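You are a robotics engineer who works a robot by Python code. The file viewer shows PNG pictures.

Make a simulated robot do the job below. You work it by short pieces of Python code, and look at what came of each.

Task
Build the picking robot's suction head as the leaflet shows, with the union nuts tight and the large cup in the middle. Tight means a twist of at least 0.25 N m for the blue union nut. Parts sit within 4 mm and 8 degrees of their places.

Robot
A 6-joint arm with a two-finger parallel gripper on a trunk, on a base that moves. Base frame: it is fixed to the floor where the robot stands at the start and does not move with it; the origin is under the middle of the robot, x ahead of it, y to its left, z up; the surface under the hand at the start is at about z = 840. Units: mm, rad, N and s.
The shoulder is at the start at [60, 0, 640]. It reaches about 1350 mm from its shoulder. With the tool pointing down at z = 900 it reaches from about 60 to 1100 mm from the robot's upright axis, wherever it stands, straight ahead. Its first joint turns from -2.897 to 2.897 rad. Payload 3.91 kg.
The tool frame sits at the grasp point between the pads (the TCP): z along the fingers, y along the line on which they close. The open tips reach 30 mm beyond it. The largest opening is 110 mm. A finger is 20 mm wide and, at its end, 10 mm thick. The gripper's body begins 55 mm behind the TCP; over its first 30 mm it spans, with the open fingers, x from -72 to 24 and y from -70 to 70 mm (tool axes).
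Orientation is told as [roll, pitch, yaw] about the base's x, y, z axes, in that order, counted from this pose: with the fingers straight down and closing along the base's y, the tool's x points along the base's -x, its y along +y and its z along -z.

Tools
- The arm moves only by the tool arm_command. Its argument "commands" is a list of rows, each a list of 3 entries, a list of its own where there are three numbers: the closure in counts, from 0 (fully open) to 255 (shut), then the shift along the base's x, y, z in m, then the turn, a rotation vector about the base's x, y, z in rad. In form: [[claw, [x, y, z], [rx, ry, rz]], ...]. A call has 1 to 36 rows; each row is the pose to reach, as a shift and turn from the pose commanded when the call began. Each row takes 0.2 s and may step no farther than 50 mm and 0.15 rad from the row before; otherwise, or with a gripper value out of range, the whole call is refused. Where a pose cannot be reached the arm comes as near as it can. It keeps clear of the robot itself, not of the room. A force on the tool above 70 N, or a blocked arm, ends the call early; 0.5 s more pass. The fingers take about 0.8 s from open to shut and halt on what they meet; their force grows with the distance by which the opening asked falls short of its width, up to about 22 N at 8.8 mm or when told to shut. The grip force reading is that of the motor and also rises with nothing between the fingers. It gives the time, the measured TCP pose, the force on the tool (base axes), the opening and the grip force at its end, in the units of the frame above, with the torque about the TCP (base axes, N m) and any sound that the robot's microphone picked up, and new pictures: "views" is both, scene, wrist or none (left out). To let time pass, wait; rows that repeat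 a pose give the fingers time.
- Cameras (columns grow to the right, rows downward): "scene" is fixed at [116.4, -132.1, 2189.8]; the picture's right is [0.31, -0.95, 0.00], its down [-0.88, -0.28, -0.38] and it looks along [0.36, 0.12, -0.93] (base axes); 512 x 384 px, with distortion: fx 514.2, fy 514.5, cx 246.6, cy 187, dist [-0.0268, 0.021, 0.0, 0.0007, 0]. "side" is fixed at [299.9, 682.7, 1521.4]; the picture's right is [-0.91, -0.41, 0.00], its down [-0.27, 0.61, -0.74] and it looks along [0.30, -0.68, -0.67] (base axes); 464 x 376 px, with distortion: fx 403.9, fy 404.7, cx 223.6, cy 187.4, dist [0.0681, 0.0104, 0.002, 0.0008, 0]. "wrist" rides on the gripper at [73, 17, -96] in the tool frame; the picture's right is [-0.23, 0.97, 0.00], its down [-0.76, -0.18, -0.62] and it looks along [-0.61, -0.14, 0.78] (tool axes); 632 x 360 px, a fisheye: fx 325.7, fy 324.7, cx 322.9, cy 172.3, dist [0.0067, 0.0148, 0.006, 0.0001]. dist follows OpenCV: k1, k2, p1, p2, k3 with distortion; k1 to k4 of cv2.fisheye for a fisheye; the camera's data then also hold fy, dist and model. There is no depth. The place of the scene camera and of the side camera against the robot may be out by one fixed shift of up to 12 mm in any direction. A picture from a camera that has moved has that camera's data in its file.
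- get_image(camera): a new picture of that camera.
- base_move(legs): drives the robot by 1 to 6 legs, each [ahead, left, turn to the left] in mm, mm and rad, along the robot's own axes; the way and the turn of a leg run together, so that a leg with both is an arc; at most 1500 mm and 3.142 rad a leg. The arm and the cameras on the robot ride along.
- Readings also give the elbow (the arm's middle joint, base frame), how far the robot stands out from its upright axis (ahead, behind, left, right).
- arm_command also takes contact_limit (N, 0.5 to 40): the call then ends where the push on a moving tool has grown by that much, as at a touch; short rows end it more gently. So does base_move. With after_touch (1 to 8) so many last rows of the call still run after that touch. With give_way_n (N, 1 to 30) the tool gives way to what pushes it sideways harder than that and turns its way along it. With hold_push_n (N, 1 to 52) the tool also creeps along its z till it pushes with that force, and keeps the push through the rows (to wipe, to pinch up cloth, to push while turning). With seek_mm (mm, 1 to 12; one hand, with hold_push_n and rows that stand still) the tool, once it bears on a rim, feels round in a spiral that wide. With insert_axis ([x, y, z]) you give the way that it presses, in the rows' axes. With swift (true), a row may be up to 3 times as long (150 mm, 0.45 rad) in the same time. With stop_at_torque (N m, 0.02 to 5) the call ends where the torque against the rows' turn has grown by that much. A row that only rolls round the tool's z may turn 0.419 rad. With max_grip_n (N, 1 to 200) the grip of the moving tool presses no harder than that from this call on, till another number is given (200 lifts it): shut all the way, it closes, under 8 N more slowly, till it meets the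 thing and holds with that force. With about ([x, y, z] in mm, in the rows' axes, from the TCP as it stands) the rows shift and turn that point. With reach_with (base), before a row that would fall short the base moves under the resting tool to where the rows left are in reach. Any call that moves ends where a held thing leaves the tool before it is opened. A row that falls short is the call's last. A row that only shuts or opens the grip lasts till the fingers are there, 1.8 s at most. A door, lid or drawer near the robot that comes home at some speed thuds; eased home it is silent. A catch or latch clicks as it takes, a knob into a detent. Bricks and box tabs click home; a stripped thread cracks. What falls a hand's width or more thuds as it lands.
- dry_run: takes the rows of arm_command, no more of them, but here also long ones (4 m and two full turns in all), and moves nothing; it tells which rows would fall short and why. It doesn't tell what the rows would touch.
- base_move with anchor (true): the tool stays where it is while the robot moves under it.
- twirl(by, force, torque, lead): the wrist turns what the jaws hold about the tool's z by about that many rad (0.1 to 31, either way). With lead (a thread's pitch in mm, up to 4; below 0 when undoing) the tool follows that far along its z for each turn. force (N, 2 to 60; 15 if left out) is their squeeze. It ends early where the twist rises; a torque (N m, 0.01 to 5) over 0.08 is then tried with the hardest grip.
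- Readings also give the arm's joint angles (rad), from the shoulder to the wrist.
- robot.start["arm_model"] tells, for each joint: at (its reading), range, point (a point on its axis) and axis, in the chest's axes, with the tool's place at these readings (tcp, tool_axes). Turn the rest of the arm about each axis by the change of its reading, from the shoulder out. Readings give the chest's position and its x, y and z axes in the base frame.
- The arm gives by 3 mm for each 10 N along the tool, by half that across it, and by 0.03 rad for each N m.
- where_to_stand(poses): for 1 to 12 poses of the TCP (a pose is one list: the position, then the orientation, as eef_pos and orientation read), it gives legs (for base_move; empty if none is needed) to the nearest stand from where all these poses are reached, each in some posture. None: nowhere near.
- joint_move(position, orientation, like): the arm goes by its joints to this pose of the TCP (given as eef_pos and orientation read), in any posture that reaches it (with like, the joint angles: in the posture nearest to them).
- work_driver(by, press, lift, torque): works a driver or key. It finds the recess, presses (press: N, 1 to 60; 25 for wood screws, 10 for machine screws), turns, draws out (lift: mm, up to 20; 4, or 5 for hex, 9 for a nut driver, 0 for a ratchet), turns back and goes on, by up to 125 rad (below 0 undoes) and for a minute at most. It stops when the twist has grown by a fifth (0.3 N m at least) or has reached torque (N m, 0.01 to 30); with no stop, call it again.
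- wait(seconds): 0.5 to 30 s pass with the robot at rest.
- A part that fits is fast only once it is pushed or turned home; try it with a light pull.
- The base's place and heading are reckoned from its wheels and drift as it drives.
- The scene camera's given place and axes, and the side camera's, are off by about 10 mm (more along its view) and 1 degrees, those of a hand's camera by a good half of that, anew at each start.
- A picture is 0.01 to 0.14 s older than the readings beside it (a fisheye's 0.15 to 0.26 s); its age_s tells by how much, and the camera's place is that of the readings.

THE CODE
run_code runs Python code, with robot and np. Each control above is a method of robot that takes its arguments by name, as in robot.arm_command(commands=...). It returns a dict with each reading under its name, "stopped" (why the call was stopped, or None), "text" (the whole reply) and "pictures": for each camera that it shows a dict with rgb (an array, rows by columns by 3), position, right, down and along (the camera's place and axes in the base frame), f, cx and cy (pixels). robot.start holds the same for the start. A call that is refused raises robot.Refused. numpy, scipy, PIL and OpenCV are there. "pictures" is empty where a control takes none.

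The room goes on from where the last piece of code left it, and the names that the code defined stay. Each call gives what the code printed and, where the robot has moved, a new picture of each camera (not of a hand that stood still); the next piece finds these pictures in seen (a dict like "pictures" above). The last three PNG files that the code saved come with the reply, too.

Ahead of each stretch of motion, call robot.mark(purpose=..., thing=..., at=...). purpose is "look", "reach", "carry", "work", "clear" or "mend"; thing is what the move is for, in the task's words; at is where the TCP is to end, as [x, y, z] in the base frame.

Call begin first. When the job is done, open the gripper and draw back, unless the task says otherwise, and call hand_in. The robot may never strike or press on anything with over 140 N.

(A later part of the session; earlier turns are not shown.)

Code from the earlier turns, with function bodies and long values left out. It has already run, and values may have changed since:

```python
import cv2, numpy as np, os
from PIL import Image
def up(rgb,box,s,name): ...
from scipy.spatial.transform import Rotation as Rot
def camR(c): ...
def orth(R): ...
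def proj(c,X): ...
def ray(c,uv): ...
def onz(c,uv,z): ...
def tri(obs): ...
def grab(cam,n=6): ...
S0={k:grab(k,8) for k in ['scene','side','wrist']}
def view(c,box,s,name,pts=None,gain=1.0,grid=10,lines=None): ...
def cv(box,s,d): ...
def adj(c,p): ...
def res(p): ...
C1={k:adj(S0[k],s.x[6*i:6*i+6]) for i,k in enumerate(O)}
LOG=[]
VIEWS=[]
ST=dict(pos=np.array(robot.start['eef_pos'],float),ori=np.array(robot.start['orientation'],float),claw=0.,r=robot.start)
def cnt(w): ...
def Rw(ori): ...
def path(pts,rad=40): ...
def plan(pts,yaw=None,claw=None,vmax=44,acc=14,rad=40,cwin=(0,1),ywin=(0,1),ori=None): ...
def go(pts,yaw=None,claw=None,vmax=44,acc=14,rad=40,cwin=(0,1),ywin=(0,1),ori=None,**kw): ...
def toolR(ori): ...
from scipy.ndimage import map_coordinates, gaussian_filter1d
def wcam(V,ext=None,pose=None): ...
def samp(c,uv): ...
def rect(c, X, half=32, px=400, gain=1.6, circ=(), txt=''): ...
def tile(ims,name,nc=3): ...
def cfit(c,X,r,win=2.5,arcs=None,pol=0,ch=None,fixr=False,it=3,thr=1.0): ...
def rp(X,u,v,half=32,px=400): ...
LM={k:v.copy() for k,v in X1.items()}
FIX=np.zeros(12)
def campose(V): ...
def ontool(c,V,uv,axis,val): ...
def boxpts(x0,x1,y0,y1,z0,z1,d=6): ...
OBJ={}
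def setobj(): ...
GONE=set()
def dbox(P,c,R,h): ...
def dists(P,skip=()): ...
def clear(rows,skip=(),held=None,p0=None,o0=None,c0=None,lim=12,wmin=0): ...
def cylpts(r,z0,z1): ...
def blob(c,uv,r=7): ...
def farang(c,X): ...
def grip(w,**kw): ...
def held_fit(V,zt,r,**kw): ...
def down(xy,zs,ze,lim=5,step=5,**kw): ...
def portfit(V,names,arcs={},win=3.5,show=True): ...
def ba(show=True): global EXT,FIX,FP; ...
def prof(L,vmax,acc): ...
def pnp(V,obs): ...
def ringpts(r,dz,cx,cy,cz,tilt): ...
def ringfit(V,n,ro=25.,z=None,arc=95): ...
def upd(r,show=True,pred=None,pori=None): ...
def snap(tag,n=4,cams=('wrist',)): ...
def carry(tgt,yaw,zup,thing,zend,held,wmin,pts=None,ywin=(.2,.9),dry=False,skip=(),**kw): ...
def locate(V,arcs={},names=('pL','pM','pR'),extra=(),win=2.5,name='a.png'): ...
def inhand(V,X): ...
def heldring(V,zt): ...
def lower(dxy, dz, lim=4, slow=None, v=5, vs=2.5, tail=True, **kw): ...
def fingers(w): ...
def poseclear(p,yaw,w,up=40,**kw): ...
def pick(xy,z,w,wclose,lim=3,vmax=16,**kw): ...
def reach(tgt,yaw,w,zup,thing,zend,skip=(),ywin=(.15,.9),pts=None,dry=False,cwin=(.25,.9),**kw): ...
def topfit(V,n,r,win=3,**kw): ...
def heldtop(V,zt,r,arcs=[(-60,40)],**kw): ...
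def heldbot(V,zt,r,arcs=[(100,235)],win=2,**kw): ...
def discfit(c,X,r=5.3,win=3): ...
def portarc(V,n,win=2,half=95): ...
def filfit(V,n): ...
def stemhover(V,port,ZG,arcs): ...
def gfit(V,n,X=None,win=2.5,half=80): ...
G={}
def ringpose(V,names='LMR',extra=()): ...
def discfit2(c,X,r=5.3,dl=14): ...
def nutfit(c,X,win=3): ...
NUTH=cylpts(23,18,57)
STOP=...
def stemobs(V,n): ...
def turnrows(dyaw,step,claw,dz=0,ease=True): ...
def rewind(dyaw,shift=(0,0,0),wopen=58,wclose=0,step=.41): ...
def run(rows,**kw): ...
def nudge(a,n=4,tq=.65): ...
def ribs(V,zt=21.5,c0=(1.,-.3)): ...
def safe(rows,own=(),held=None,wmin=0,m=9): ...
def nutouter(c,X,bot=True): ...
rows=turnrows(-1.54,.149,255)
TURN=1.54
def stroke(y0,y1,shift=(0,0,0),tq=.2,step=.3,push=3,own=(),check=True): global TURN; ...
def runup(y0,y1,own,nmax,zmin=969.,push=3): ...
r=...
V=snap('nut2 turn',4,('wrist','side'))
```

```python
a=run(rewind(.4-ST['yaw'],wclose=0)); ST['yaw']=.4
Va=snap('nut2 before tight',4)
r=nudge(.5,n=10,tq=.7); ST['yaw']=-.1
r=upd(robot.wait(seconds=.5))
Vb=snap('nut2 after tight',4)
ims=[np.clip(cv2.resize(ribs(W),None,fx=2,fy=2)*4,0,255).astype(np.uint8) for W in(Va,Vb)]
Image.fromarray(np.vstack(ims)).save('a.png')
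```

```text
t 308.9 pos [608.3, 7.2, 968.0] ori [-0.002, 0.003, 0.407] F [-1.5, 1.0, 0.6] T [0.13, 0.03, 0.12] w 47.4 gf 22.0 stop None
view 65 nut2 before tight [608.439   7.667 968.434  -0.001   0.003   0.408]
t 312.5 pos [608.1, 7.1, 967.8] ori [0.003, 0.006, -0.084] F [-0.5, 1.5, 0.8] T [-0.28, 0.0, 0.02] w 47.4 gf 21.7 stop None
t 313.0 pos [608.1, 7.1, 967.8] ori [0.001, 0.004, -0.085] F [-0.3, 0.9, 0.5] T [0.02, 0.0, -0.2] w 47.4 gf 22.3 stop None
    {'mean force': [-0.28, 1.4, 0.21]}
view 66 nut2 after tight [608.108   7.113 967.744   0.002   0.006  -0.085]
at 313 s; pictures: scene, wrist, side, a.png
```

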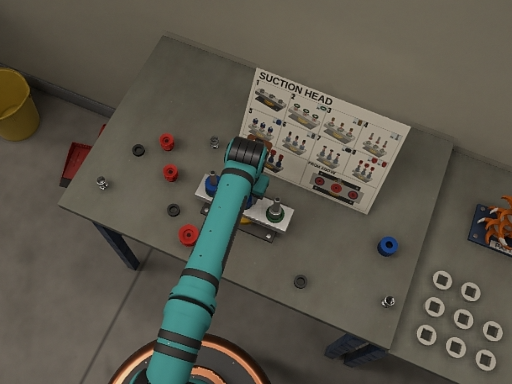

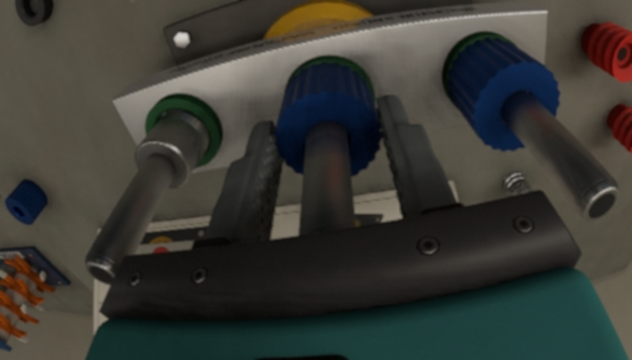

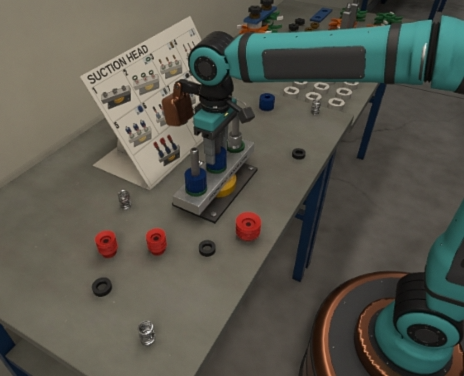

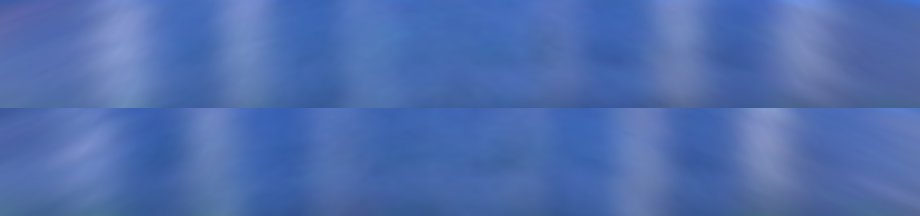

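```python
def ribphase(V):
    s=ribs(V)[:,:,0].mean(0); a=np.arange(110,225,.25); m=((a>120)&(a<152))|((a>178)&(a<212))
    s=s-gaussian_filter1d(s,30); out=[]
    for mm in((a>120)&(a<152),(a>180)&(a<212)):
        z=(s[mm]*np.hanning(mm.sum())*np.exp(1j*2*np.pi*a[mm]/15)).sum(); out.append(np.angle(z)*15/2/np.pi%15)
    return np.round(out,1)
print([ribphase(VIEWS[i]) for i in(54,55,56,57,65,66)])
TS=[]
for i in range(5):
    r=robot.arm_command(commands=[[255,[0,0,0],[0,0,-a]] for a in(.05,.085,.09)],stop_at_torque=.8); upd(r,False)
    W=snap('t',3); print('yaw',r['orientation'][2],'T',r['torque'],'w',r['grip_width'],'ribs',ribphase(W),r['stopped']); TS.append(W)
    if r['stopped']: break
ST['yaw']=-.55
```

```text
[array([12.1,  6.4]), array([ 1.1, 11.1]), array([7.9, 2. ]), array([9.8, 3.9]), array([ 5.7, 14.6]), array([ 1.7, 10.2])]
view 67 t [608.789   6.886 968.116   0.003   0.     -0.165]
yaw -0.165 T [-0.01, -0.01, 0.45] w 47.3 ribs [6.3 0.2] None
view 68 t [608.816   7.225 967.764   0.002   0.003  -0.257]
yaw -0.258 T [-0.01, -0.05, 0.35] w 47.7 ribs [10.  4.] None
view 69 t [609.469   6.833 967.922   0.004   0.005  -0.349]
yaw -0.348 T [0.02, 0.01, 0.22] w 47.3 ribs [0.4 9.4] None
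view 70 t [609.377   7.086 967.878   0.002   0.006  -0.435]
yaw -0.435 T [0.15, -0.1, 0.47] w 47.2 ribs [6.2 0.4] None
view 71 t [608.679   7.004 967.675   0.001  -0.     -0.53 ]
yaw -0.531 T [-0.03, 0.02, 0.26] w 47.4 ribs [11.3  5.3] None
at 318 s; pictures: scene, wrist, side
```

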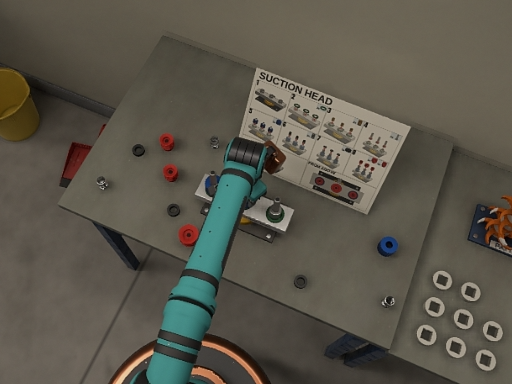

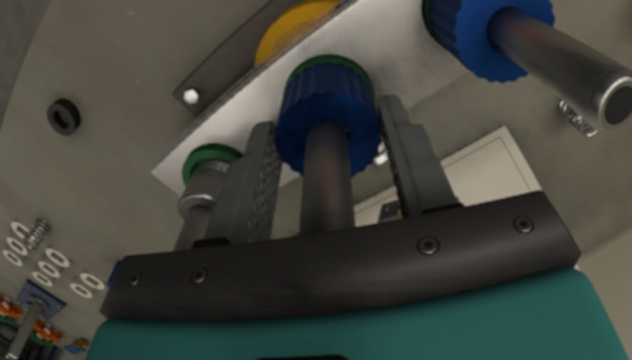

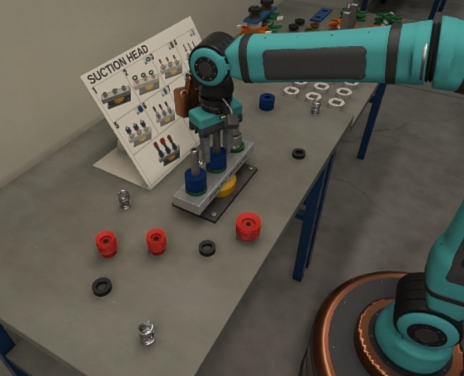

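```python
OBJ['nM']=(*LM['pM'][:2],24,903,948)
robot.mark(purpose='clear',thing='blue union nut, middle',at=[609,7,1065]); grip(60)
ST['pos']=np.array([608.8,7.0,967.8]); ST['ori']=np.array([.001,.001,-.54]); ST['loaded']=False
p=ST['pos']; t=LM['nut3']
pts=[[p[0],p[1],1085],[612,-170,1075],[t[0],t[1]+12,950],[t[0],t[1],921]]
rows=reach([*t[:2],921],-.3,62,995,'',894,pts=pts,rad=30,ywin=(.3,.9),dry=True); safe(rows,own=('nM','sM','sMf','pM','fM'))
robot.mark(purpose='reach',thing='third blue union nut',at=[619,-402,894]); run(rows)
V=snap('hover nut3',6); c=wcam(V); f=nutfit(c,LM['nut3'])
tile([rect(c,LM['nut3'],circ=[(*f['X'][:2],9.5),(*f['X'][:2],23.3)]),rect(c,LM['spr3'])],'a.png',2)
```

```text
t 319.2 pos [607.7, 8.1, 967.7] ori [-0.001, 0.0, -0.531] F [0.2, -0.2, 0.6] T [-0.01, 0.0, 0.02] w 60.4 gf 0.1 stop None
    {'mean force': [0.35, -0.87, -0.04]}
clear(18 rows): [(6.0, ('fing', 'nM'), 0), (8.5, ('body', 'sM'), 0)]
clear(18 rows): [(6.0, ('fing', 'nM'), 0), (8.5, ('body', 'sM'), 0), (12.3, ('body', 'sL'), 0), (12.4, ('body', 'sR'), 0), (13.5, ('fing', 'sMf'), 0), (15.6, ('fing', 'nut3'), 17), (16.7, ('fing', 'pM'), 0), (18.9, ('fing', 'sM'), 3), (19.7, ('fing', 'fM'), 0)]
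t 323.8 pos [618.5, -401.3, 919.3] ori [0.003, 0.001, -0.305] F [0.4, -0.4, -0.2] T [0.0, -0.03, 0.0] w 61.1 gf 0.1 stop None
view 72 hover nut3 [ 619.039 -401.077  920.175    0.004    0.      -0.304]
nut hole [ 619.26 -400.86  874.98] 9.37 87 90 outer [ 619.73 -401.53  874.98]
at 324 s; pictures: scene, wrist, side, a.png
```

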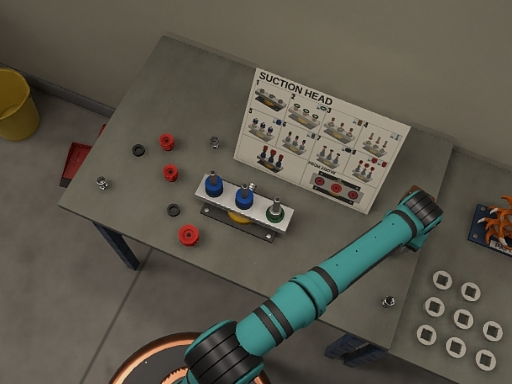

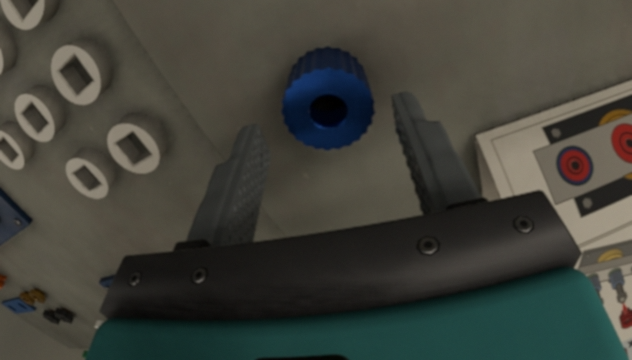

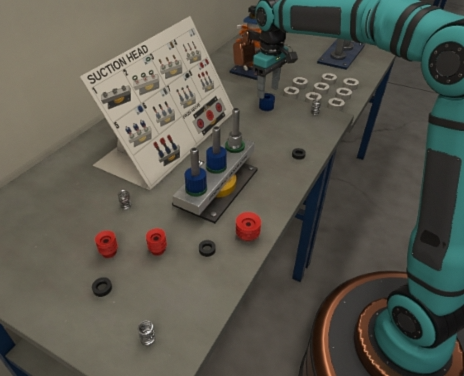

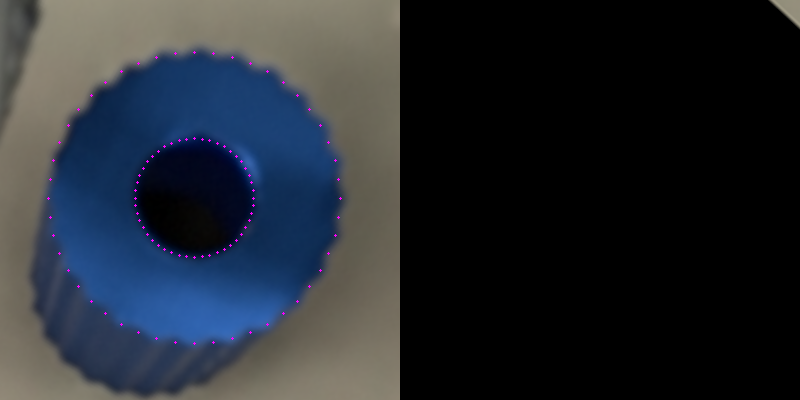

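```python
ST['pos']=V['pose'][:3].copy()
rows=plan([[*f['X'][:2],893.7]],claw=cnt(56)); safe(rows,own=('nut3',))
ok=pick(f['X'][:2]+[0,-.1],893.7,56,0,lim=None); ZG=ST['act'][2]
V=snap('grip nut3',4); ct=wcam(V,pose=np.zeros(6)); g=nutfit(ct,[0,0,875-ZG])
GONE.add('nut3'); setobj()
NOFF=g['X'][:2].copy()
off=Rot.from_euler('z',.25).apply([g['X'][0],g['X'][1],0])
p=ST['pos']; tg=[STOP['R'][0]-off[0]+.3,STOP['R'][1]-off[1],1078]
pts=[[p[0],p[1],965],[603,-190,1090],[tg[0],tg[1]-22,1100],tg]
rows=carry(tg,.25,0,'',0,NUTH,47,pts=pts,dry=True,vmax=40,acc=11,rad=40,ywin=(.3,.9)); safe(rows,held=NUTH,wmin=47)
if ok and 46<ST['r']['grip_width']<49:
    robot.mark(purpose='carry',thing='blue union nut to right stem',at=[599,-82,975]); r=run(rows)
    V=snap('nut3 over sR',6); c=wcam(V); STOP['M']=np.r_[LM['pM'][:2],1013.7]
    view(c,(220,0,632,220),3,'a.png',gain=1.5,grid=20,pts=proj(c,[STOP['M'],STOP['R'],STOP['L'],LM['cupB'],LM['cupA'],G['R'],LM['scrNL']]))
```

```text
clear(5 rows): [(4.1, ('fing', 'nut3'), 4)]
t 325.1 pos [618.8, -401.7, 895.0] ori [0.005, 0.002, -0.305] F [-0.4, 0.4, -0.2] T [0.01, -0.01, -0.03] w 56.3 gf 0.0 stop None
t 326.2 pos [618.6, -402.0, 894.8] ori [0.005, 0.002, -0.305] F [1.2, 0.0, 1.5] T [0.03, -0.08, -0.02] w 47.5 gf 22.0 stop None
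    {'mean force': [0.42, -0.16, 1.11]}
view 73 grip nut3 [ 618.625 -401.595  894.765    0.005    0.002   -0.305]
nut hole [ -0.12  -0.05 -19.38] 9.39 87 90 outer [  0.7   -0.46 -19.38]
clear(16 rows): [(2.5, ('held', 'table'), 0)]
clear(16 rows): [(2.5, ('held', 'table'), 0), (15.0, ('held', 'sR'), 13)]
t 330.2 pos [599.1, -81.2, 1078.2] ori [-0.002, 0.001, 0.248] F [-0.6, -0.6, -0.5] T [0.0, -0.04, 0.0] w 47.5 gf 21.6 stop None
view 74 nut3 over sR [ 599.372  -81.434 1078.352   -0.002    0.002    0.248]
at 330 s; pictures: scene, wrist, side, a.png
```

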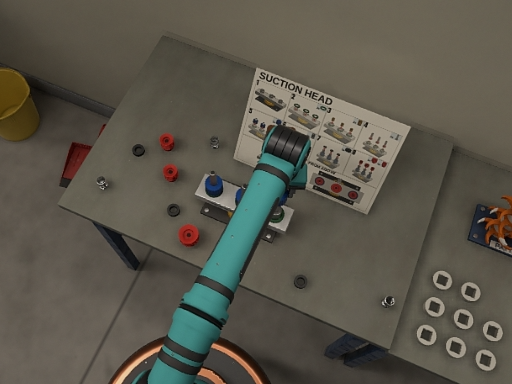

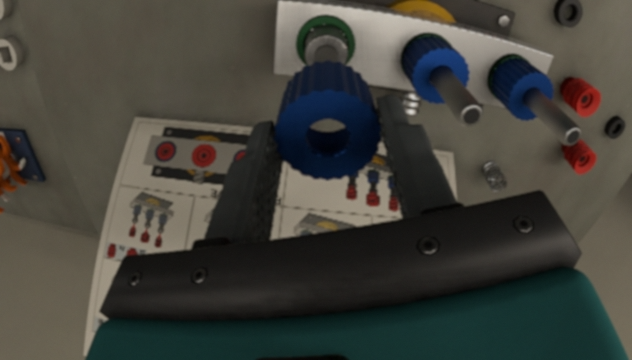

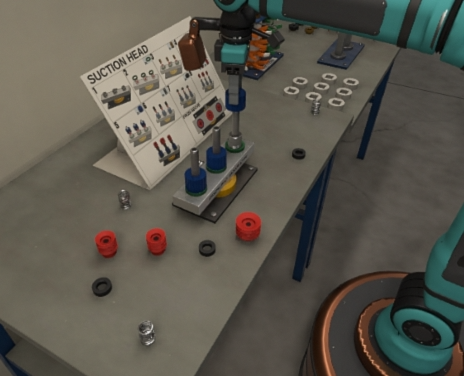

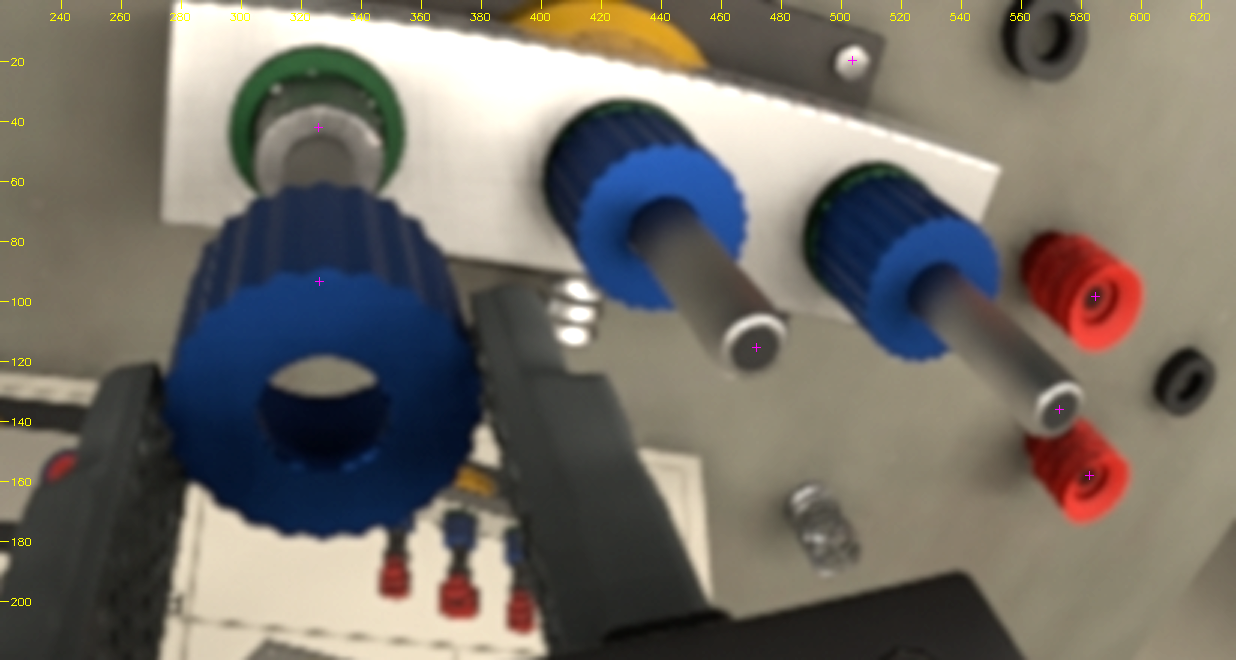

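```python
V=VIEWS[74]
ringpose(V,'R',extra=[stemobs(V,'M'),(STOP['L'],np.array([572.7,135.5]),.9),(LM['cupB'],np.array([584.3,98.3]),.9),(LM['scrNL'],np.array([503.5,20.]),.8)])
tgt=np.r_[LM['pR'][:2]+[-.2,.1],1000]; ph=inhand(V,np.r_[tgt[:2],V['pose'][2]-19]); print(ph)
ST['pos']=V['pose'][:3].copy(); z0=ST['pos'][2]
r=lower(ph[:2]-NOFF,z0-972,lim=4.5,slow=(39,47),vs=3)
print('went',z0-ST['act'][2],'nut top',ST['act'][2]-19.4)
V=snap('nut3 down',4,('wrist','side'))
view(V['side'],(170,90,270,210),6,'b.png',gain=1.2)
```

```text
stem M [ 0.29 -0.22  0.  ] 5.43 90 [ 0.64 -0.17  0.  ] 4.98 60
pose [ 598.798  -81.229 1078.222   -0.001    0.002    0.247] d [-0.574  0.206 -0.13   0.001  0.    -0.001] res [ 0.2 -0.6 -0.  -0.3 -0.5  1.1  0.3  0.2 -0.2  0.2]
[ -0.10098384  -1.2381323  -19.00123588]
t 335.6 pos [599.6, -81.6, 977.3] ori [0.002, 0.004, 0.25] F [0.0, 2.9, 0.4] T [0.01, -0.07, -0.02] w 47.5 gf 22.3 stop stopped in row 24: the force on the tool changed by as much as was asked; the commanded pose now lies on the row's line, as far along as the tool got
went 100.92179798633947 nut top 957.9
view 75 nut3 down [598.955 -81.626 977.093   0.003   0.004   0.249]
at 336 s; pictures: scene, wrist, side, b.png
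```

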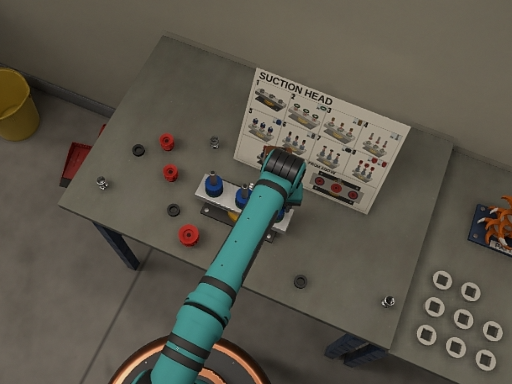

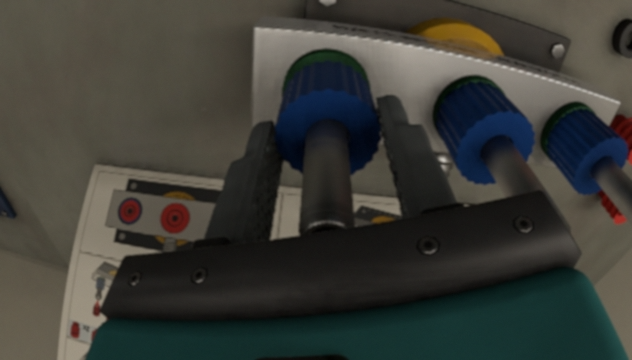

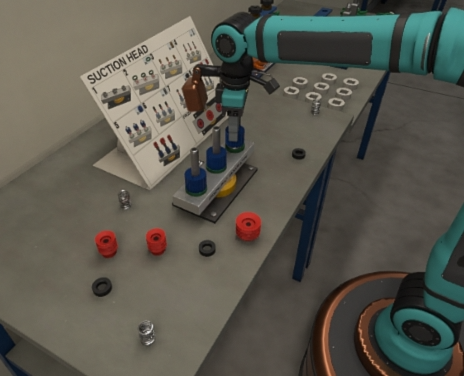

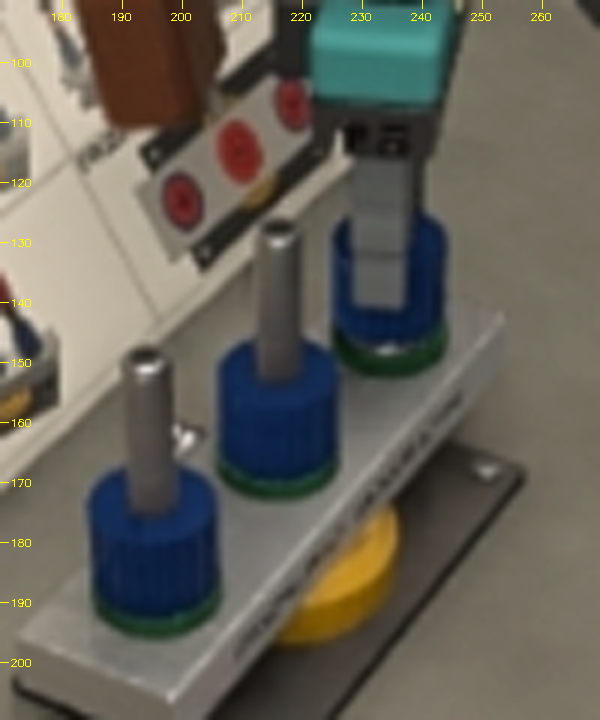

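```python
robot.mark(purpose='work',thing='blue union nut, right',at=[599,-82,969])
rows=[[255,[0,.0005,0],[0,0,-.06]]]+[[255,[0,.0005,0],[0,0,float(-.06+r_[2][2])]] for r_ in turnrows(-3.24,.25,255)]
safe(rows,own=('sR','sRf','pR','fR'),wmin=47); print(robot.dry_run(commands=rows)['text'])
r=run(rows,hold_push_n=5,stop_at_torque=.25)
TURN=3.3; ST['yaw']=.25-3.3
if not r['stopped']:
    r=stroke(.76,-3.05,shift=(0,0,.5),own=('sR','sRf','pR','fR'),step=.33)
V=snap('nut3 turn',4,('wrist','side')); view(V['side'],(180,100,270,200),6,'b.png',gain=1.3)
```

```text
clear(15 rows): [(5.7, ('fing', 'sRf'), 3), (13.0, ('fing', 'sR'), 3), (13.1, ('fing', 'fR'), 2), (15.3, ('body', 'sR'), 0), (16.2, ('body', 'sM'), 3), (17.7, ('fing', 'pR'), 3)]
every row is in reach
t 339.3 pos [597.2, -82.6, 976.0] ori [0.003, -0.003, -3.053] F [-4.1, 1.0, 2.9] T [-0.02, 0.02, 0.02] w 47.5 gf 22.0 stop None
clear(12 rows): [(6.9, ('fing', 'sRf'), 0), (12.3, ('box', 'sM'), 11), (13.8, ('fing', 'fR'), 0), (14.0, ('body', 'sR'), 0), (14.3, ('fing', 'sR'), 0), (16.1, ('body', 'sM'), 1), (16.9, ('fing', 'pR'), 0)]
t 344.5 pos [598.0, -81.9, 975.0] ori [-0.001, -0.002, 0.76] F [-4.0, 1.8, 0.9] T [0.0, -0.05, -0.05] w 47.5 gf 21.8 stop None
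t 348.0 pos [597.6, -82.7, 973.6] ori [-0.002, 0.001, -3.053] F [-4.5, 1.5, 3.8] T [-0.03, -0.01, 0.06] w 47.5 gf 22.3 stop None
   turned 7.11
view 76 nut3 turn [597.371 -82.347 973.506  -0.001   0.     -3.054]
at 348 s; pictures: scene, wrist, side, b.png
```

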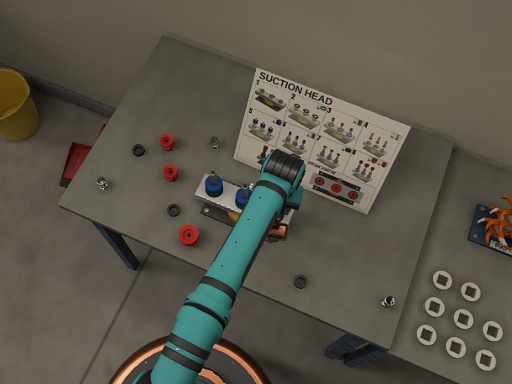

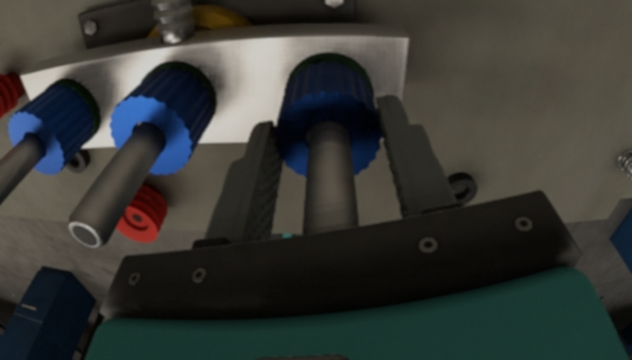

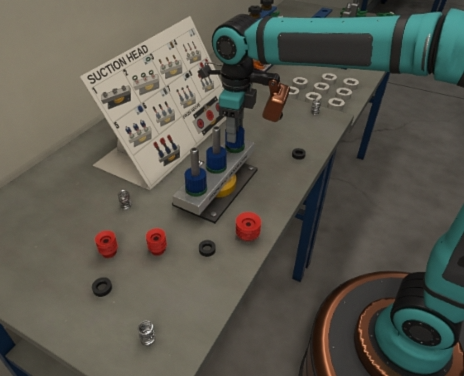

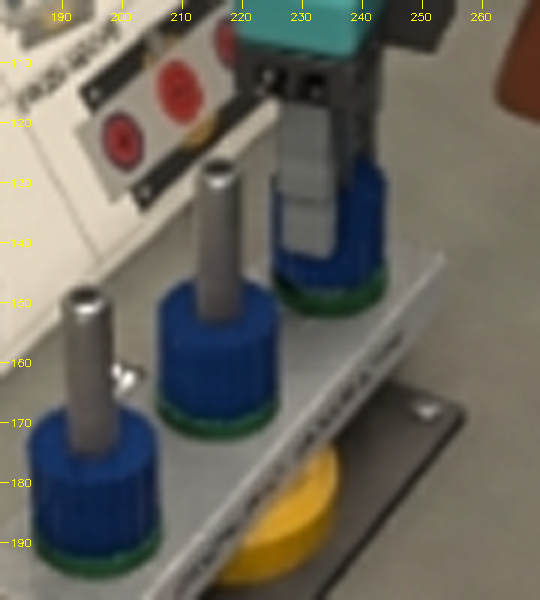

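```python
r=stroke(.76,-3.05,shift=(-1.0,.3,.3),check=False,step=.33)
if not r['stopped']: r=runup(.76,-3.05,('sR',),3,zmin=968.3)
if not r['stopped']:
    z=np.mean([l['eef_pos'][2] for l in LOG[-2:]])
    a=run(rewind(.76-ST['yaw'],shift=(0,0,float(np.clip(969-z,0,2))),wclose=0)); ST['yaw']=.76
    rem=25.15-TURN; an=[.15]
    while an[-1]<rem-.55: an.append(an[-1]+.3)
    an.append(an[-1]+.15)
    while an[-1]<rem+.45: an.append(an[-1]+.07)
    print(np.round(an,2))
    r=run([[255,[0,0,-.0008*min(1,x/rem)],[0,0,float(-x)]] for x in an],stop_at_torque=.75); ST['yaw']=.76-an[-1]
    W=snap('t',3); print('ribs',ribphase(W))
V=snap('nut3 turn',4,('wrist','side')); view(V['side'],(180,100,270,200),6,'b.png',gain=1.3)
```

```text
t 352.7 pos [597.3, -83.2, 973.1] ori [0.006, 0.002, 0.76] F [0.3, 2.2, 0.3] T [-0.01, -0.01, -0.03] w 47.6 gf 22.5 stop None
t 356.3 pos [599.7, -82.9, 971.6] ori [0.004, 0.003, -3.054] F [4.1, 2.0, -0.2] T [0.09, -0.14, 0.04] w 47.6 gf 22.2 stop None
   turned 10.92
t 361.1 pos [597.5, -82.8, 970.3] ori [-0.003, 0.002, 0.759] F [0.9, -1.2, -0.1] T [-0.01, -0.04, -0.01] w 47.4 gf 21.5 stop None
t 364.6 pos [600.7, -83.1, 968.8] ori [-0.001, 0.002, -3.052] F [5.0, 2.4, 0.7] T [-0.01, -0.04, 0.06] w 47.4 gf 21.6 stop None
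   turned 14.73
t 369.6 pos [597.6, -83.2, 968.7] ori [0.0, 0.001, 0.76] F [0.9, -1.5, -1.2] T [-0.03, -0.06, 0.0] w 47.4 gf 21.9 stop None
t 373.1 pos [598.8, -81.8, 967.6] ori [-0.001, 0.002, -3.056] F [3.9, 1.8, 1.6] T [0.09, -0.15, 0.02] w 47.4 gf 22.2 stop None
   turned 18.54
t 377.2 pos [597.4, -83.0, 968.4] ori [0.0, -0.001, 0.758] F [0.2, -0.9, 1.6] T [0.21, 0.2, -0.01] w 47.2 gf 22.1 stop None
t 380.7 pos [600.7, -81.3, 965.2] ori [0.001, 0.001, -3.054] F [4.7, 2.7, 2.7] T [-0.01, -0.19, 0.05] w 47.2 gf 22.7 stop None
   turned 22.35
t 385.8 pos [598.6, -81.4, 969.0] ori [0.005, 0.0, 0.756] F [-2.2, -1.9, -0.4] T [-0.24, 0.03, -0.01] w 47.6 gf 21.8 stop None
[0.15 0.45 0.75 1.05 1.35 1.65 1.95 2.25 2.55 2.7  2.77 2.84 2.91 2.98 3.05 3.12 3.19 3.26]
t 390.1 pos [598.2, -82.1, 966.8] ori [-0.002, -0.005, -2.487] F [-1.7, 0.5, -0.1] T [-0.02, 0.0, 0.37] w 47.7 gf 22.0 stop None
view 77 t [598.019 -82.659 966.706  -0.001  -0.005  -2.487]
ribs [8.2 2. ]
view 78 nut3 turn [598.019 -82.659 966.706  -0.001  -0.005  -2.487]
at 390 s; pictures: scene, wrist, side, b.png
```

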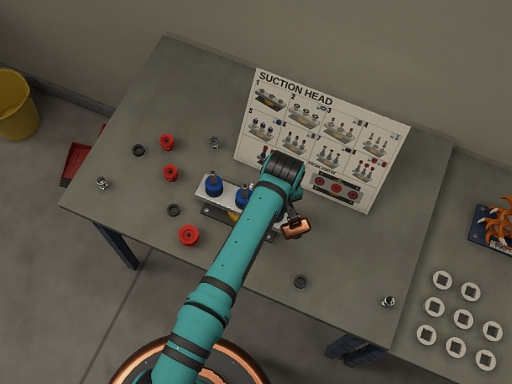

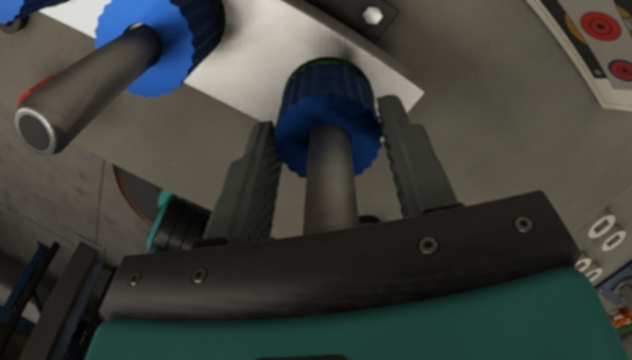

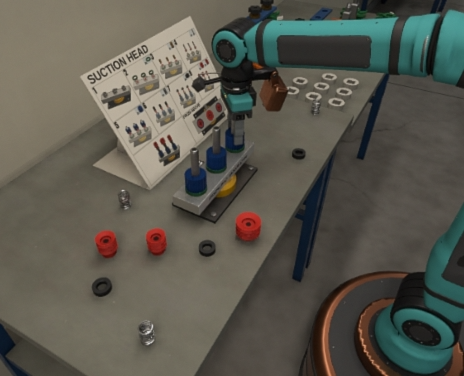

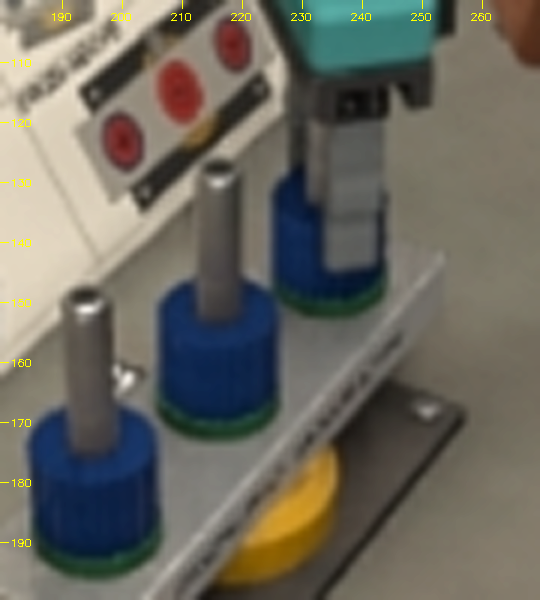

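```python
for i in range(3):
    r=robot.arm_command(commands=[[255,[0,0,0],[0,0,-a]] for a in(.05,.085,.09)],stop_at_torque=.8); upd(r,False)
    W=snap('t',3); print('yaw',r['orientation'][2],'T',r['torque'],'w',r['grip_width'],'ribs',ribphase(W),r['stopped'])
    if r['stopped']: break
```

```text
view 79 t [597.882 -81.87  966.701  -0.002  -0.004  -2.583]
yaw -2.583 T [0.01, 0.04, 0.21] w 47.5 ribs [ 0.4 10.2] None
view 80 t [597.826 -82.291 966.616  -0.002  -0.006  -2.668]
yaw -2.668 T [-0.2, 0.04, 0.32] w 47.5 ribs [5.6 0.7] None
view 81 t [598.443 -82.012 966.916  -0.003  -0.001  -2.758]
yaw -2.758 T [0.05, 0.0, 0.39] w 48.0 ribs [9.3 3.2] None
at 393 s; pictures: scene, wrist, side
```

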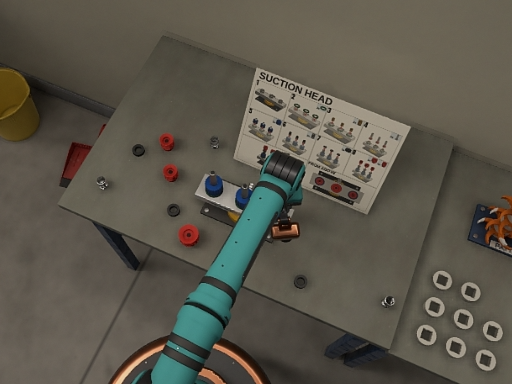

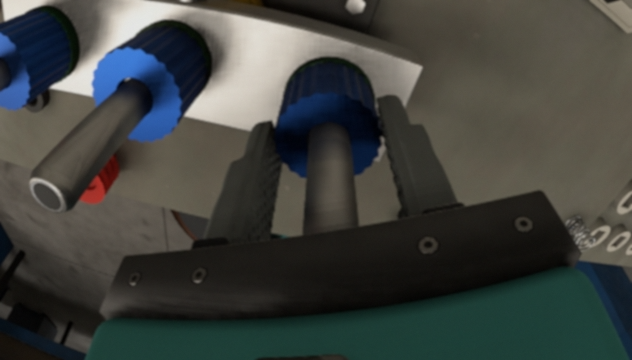

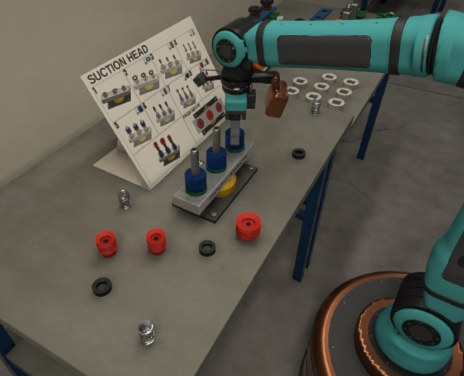

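```python
OBJ['nR']=(*LM['pR'][:2],24,903,948)
robot.mark(purpose='clear',thing='blue union nut, right',at=[599,-82,1065]); grip(60)
ims=[]
for i in(18,58): ims.append(rect(wcam(VIEWS[i]),LM['spr3'],txt=str(i)))
ims.append(rect(adj(S0['scene'],FIX[:6]),LM['spr3'],txt='scene'))
for i in(38,47,29): ims.append(rect(wcam(VIEWS[i]),LM['spr1'],txt=str(i)))
tile(ims,'a.png'); print(LM['spr3'],LM['spr1'])
```

```text
t 393.4 pos [597.9, -84.0, 966.7] ori [-0.004, 0.0, -2.768] F [0.4, 0.6, 0.5] T [0.03, 0.0, 0.03] w 59.5 gf 0.1 stop None
    {'mean force': [0.08, 0.92, 0.36]}
[ 473.17461519 -430.04277285  879.        ] [556.92632277 415.94425586 879.51858174]
at 393 s; pictures: scene, wrist, side, a.png
```

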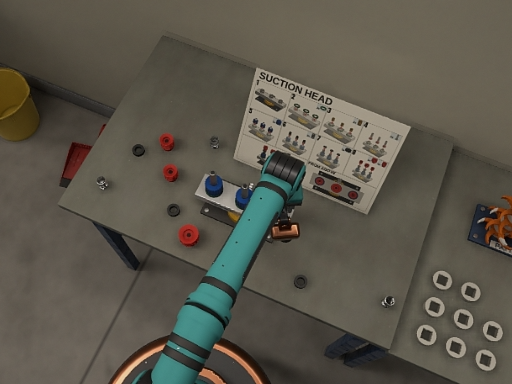

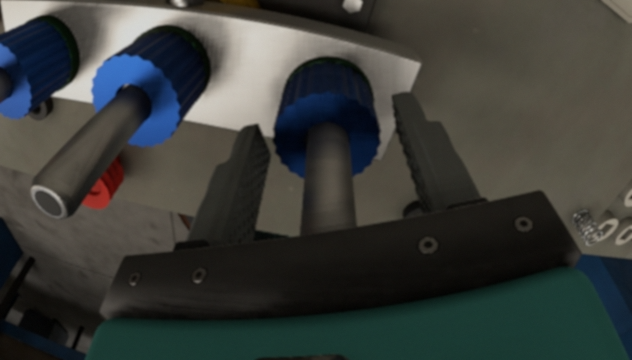

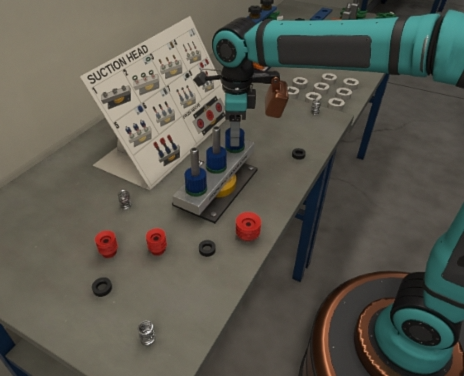

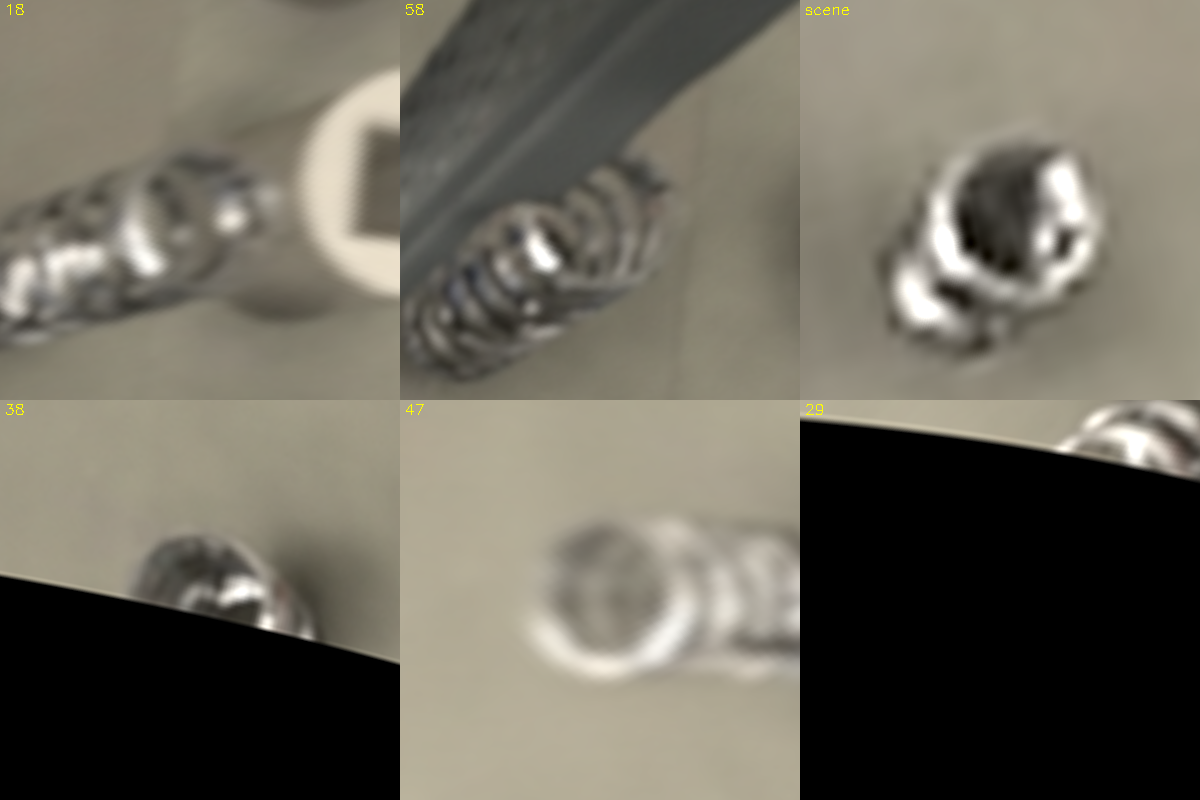

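```python
LM['spr3']=np.array([470.5,-430.5,877.]); setobj()
print(onz(C1['scene'],[(426,334),(434,307),(441,280)],860).round(0))
ST['pos']=np.array([598.,-83.,966.7]); ST['ori']=np.array([-.002,-.001,-2.768]); ST['loaded']=False
p=ST['pos']; t=LM['spr3']
pts=[[p[0],p[1],1078],[500,-350,1010],[t[0]+2,t[1]+8,950],[t[0],t[1],922]]
rows=reach([*t[:2],922],-.5,42,995,'',894,pts=pts,rad=25,ywin=(.18,.95),dry=True,cwin=(.3,.9)); safe(rows,own=('nR','sR','sRf','pR','fR'))
print(max(abs(a[2][2]-b[2][2]) for a,b in zip(rows,rows[1:])))
robot.mark(purpose='reach',thing='spring',at=[470,-430,890]); run(rows)
V=snap('hover spr3',8); c=wcam(V)
tile([rect(c,LM['spr3'],half=24,px=600),rect(c,[*LM['spr3'][:2],838],half=24,px=600)],'a.png',2)
```

```text
[[ 418. -544.  860.]
 [ 492. -553.  860.]
 [ 569. -559.  860.]]
clear(35 rows): [(5.8, ('body', 'sR'), 0), (5.9, ('fing', 'nR'), 0), (11.6, ('fing', 'spr3'), 34)]
clear(35 rows): [(5.8, ('body', 'sR'), 0), (5.9, ('fing', 'nR'), 0), (11.6, ('fing', 'spr3'), 34), (13.4, ('fing', 'sRf'), 0), (13.7, ('body', 'sM'), 0), (15.2, ('fing', 'pR'), 0), (19.5, ('fing', 'fR'), 0)]
0.09780688560165407
t 401.5 pos [470.7, -429.4, 921.9] ori [0.005, 0.001, -0.507] F [-0.1, 0.4, -0.8] T [-0.02, 0.01, -0.01] w 41.7 gf 0.0 stop None
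view 82 hover spr3 [ 470.795 -429.795  921.611    0.005    0.001   -0.506]
at 401 s; pictures: scene, wrist, side, a.png
```

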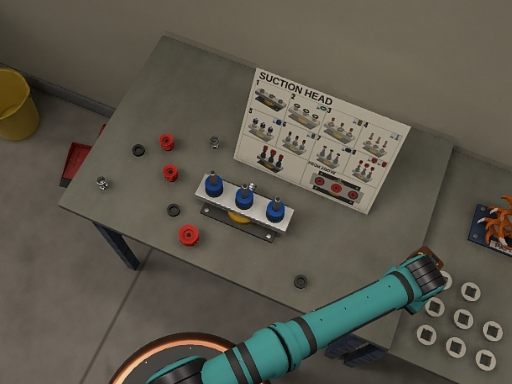

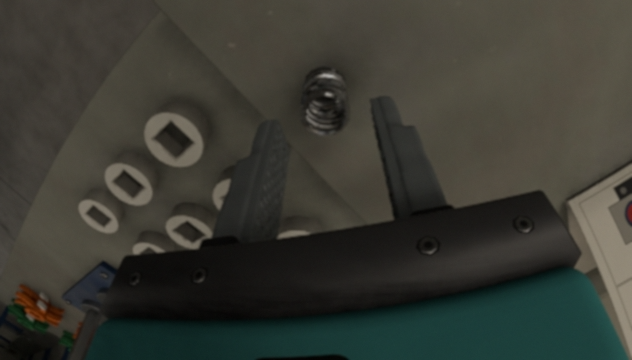

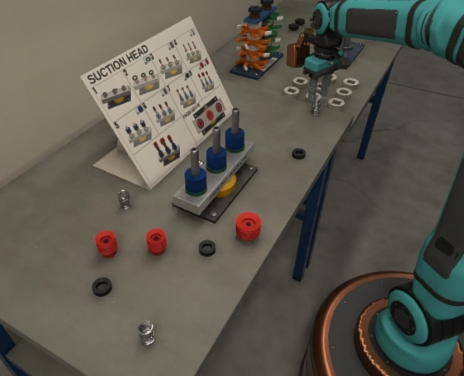

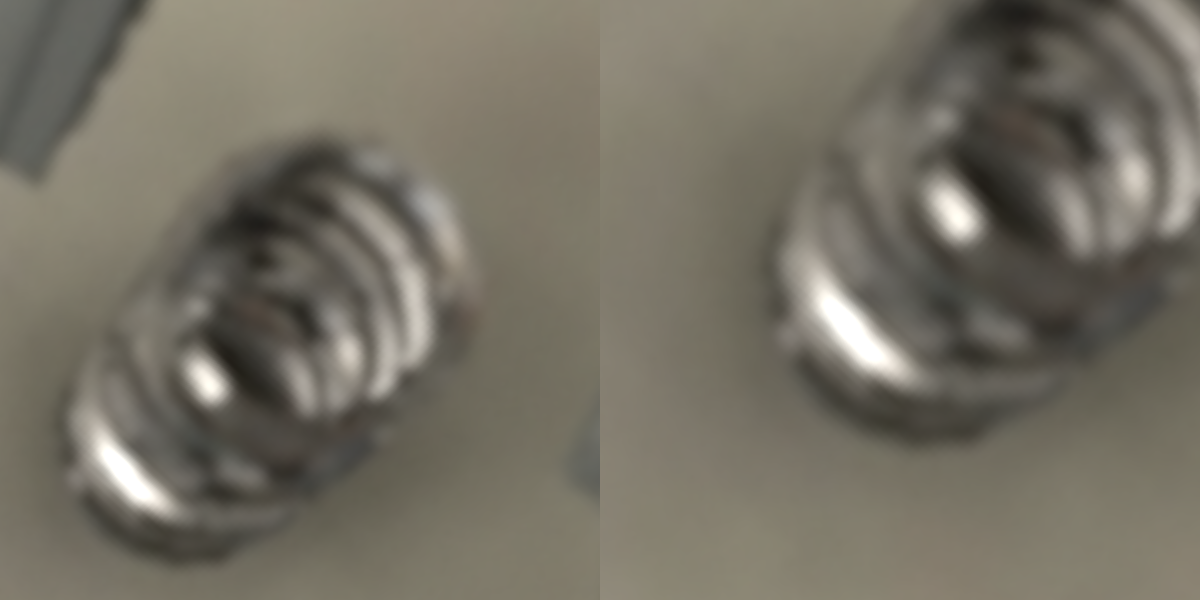

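```python
def sprfit(c,xy,zt,zb,r=12.,win=1.5,px=500):
    a=farang(c,[*xy,zt])
    t=cfit(c,[*xy,zt],r,arcs=[(a-70,a+70)],win=win,fixr=True,thr=.5); b=cfit(c,[*xy,zb],r,arcs=[(a+105,a+255)],win=win,fixr=True,thr=.5)
    print('spring top',t['X'].round(2),t['n'],t['N'],'bottom',b['X'].round(2),b['n'],b['N'])
    return t,b,[rect(c,[*xy,zt],half=24,px=px,circ=[(*t['X'][:2],r)]),rect(c,[*xy,zb],half=24,px=px,circ=[(*b['X'][:2],r)])]
t_,b_,ims=sprfit(c,(471.4,-432.7),877,838,px=400)
ST['pos']=V['pose'][:3].copy()
ok=pick([471.3,-432.7],890,36,0,lim=None); ZG=ST['act'][2]
V=snap('grip spr3',6); ct=wcam(V,pose=np.zeros(6))
GONE.add('spr3'); setobj()
SPRH=cylpts(12.5,12,53)
p=ST['pos']; tg=[*LM['pR'][:2],1075]
pts=[[p[0],p[1],960],[570,-190,1085],[tg[0]-4,tg[1]-20,1096],tg]
rows=carry(tg,-.11,0,'',0,SPRH,24,pts=pts,dry=True,vmax=40,acc=11,rad=40,ywin=(.2,.9)); safe(rows,held=SPRH,wmin=24,m=8)
if ok and 21<ST['r']['grip_width']<28:
    robot.mark(purpose='carry',thing='spring to right stem',at=[599,-82,1000]); r=run(rows)
    V2=snap('spr3 over sR',8); c=wcam(V2); ct2=wcam(V2,pose=np.zeros(6))
    view(c,(220,0,632,220),3,'b.png',gain=1.5,grid=20,pts=proj(c,[STOP['M'],STOP['R'],STOP['L'],LM['cupB'],LM['scrNL']]))
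    ims+=sprfit(ct,(0,0),877-ZG,838-ZG,px=400)[2]+sprfit(ct2,(0,0),877-ZG,838-ZG,px=400)[2]
tile(ims,'a.png',2)
```

```text
spring top [ 470.94 -432.79  877.  ] 18 35 bottom [ 470.76 -432.71  838.  ] 31 38
t 402.7 pos [470.1, -431.8, 890.7] ori [0.005, 0.003, -0.507] F [0.7, 0.6, 0.2] T [0.01, 0.02, 0.0] w 37.1 gf 0.0 stop None
t 403.3 pos [471.8, -431.9, 890.2] ori [-0.002, 0.0, -0.508] F [-0.4, 0.7, 0.0] T [0.02, -0.02, -0.01] w 24.6 gf 21.8 stop None
    {'mean force': [-0.05, 0.07, 0.17]}
view 83 grip spr3 [ 471.445 -432.281  890.456   -0.001   -0.001   -0.508]
clear(18 rows): [(2.2, ('held', 'table'), 0), (8.7, ('held', 'sR'), 17)]
clear(18 rows): [(2.2, ('held', 'table'), 0), (8.7, ('held', 'sR'), 17)]
t 407.4 pos [599.7, -83.4, 1076.4] ori [0.002, 0.0, -0.115] F [0.6, 0.9, -0.5] T [0.02, -0.01, 0.02] w 24.6 gf 21.4 stop None
view 84 spr3 over sR [ 599.678  -82.254 1075.7      0.003   -0.      -0.115]
spring top [ -0.1    0.17 -13.23] 23 35 bottom [ -0.58  -1.47 -52.23] 22 38
spring top [  0.31  -0.67 -13.23] 28 35 bottom [ -1.1   -0.28 -52.23] 28 38
at 407 s; pictures: scene, wrist, side, b.png, a.png
```

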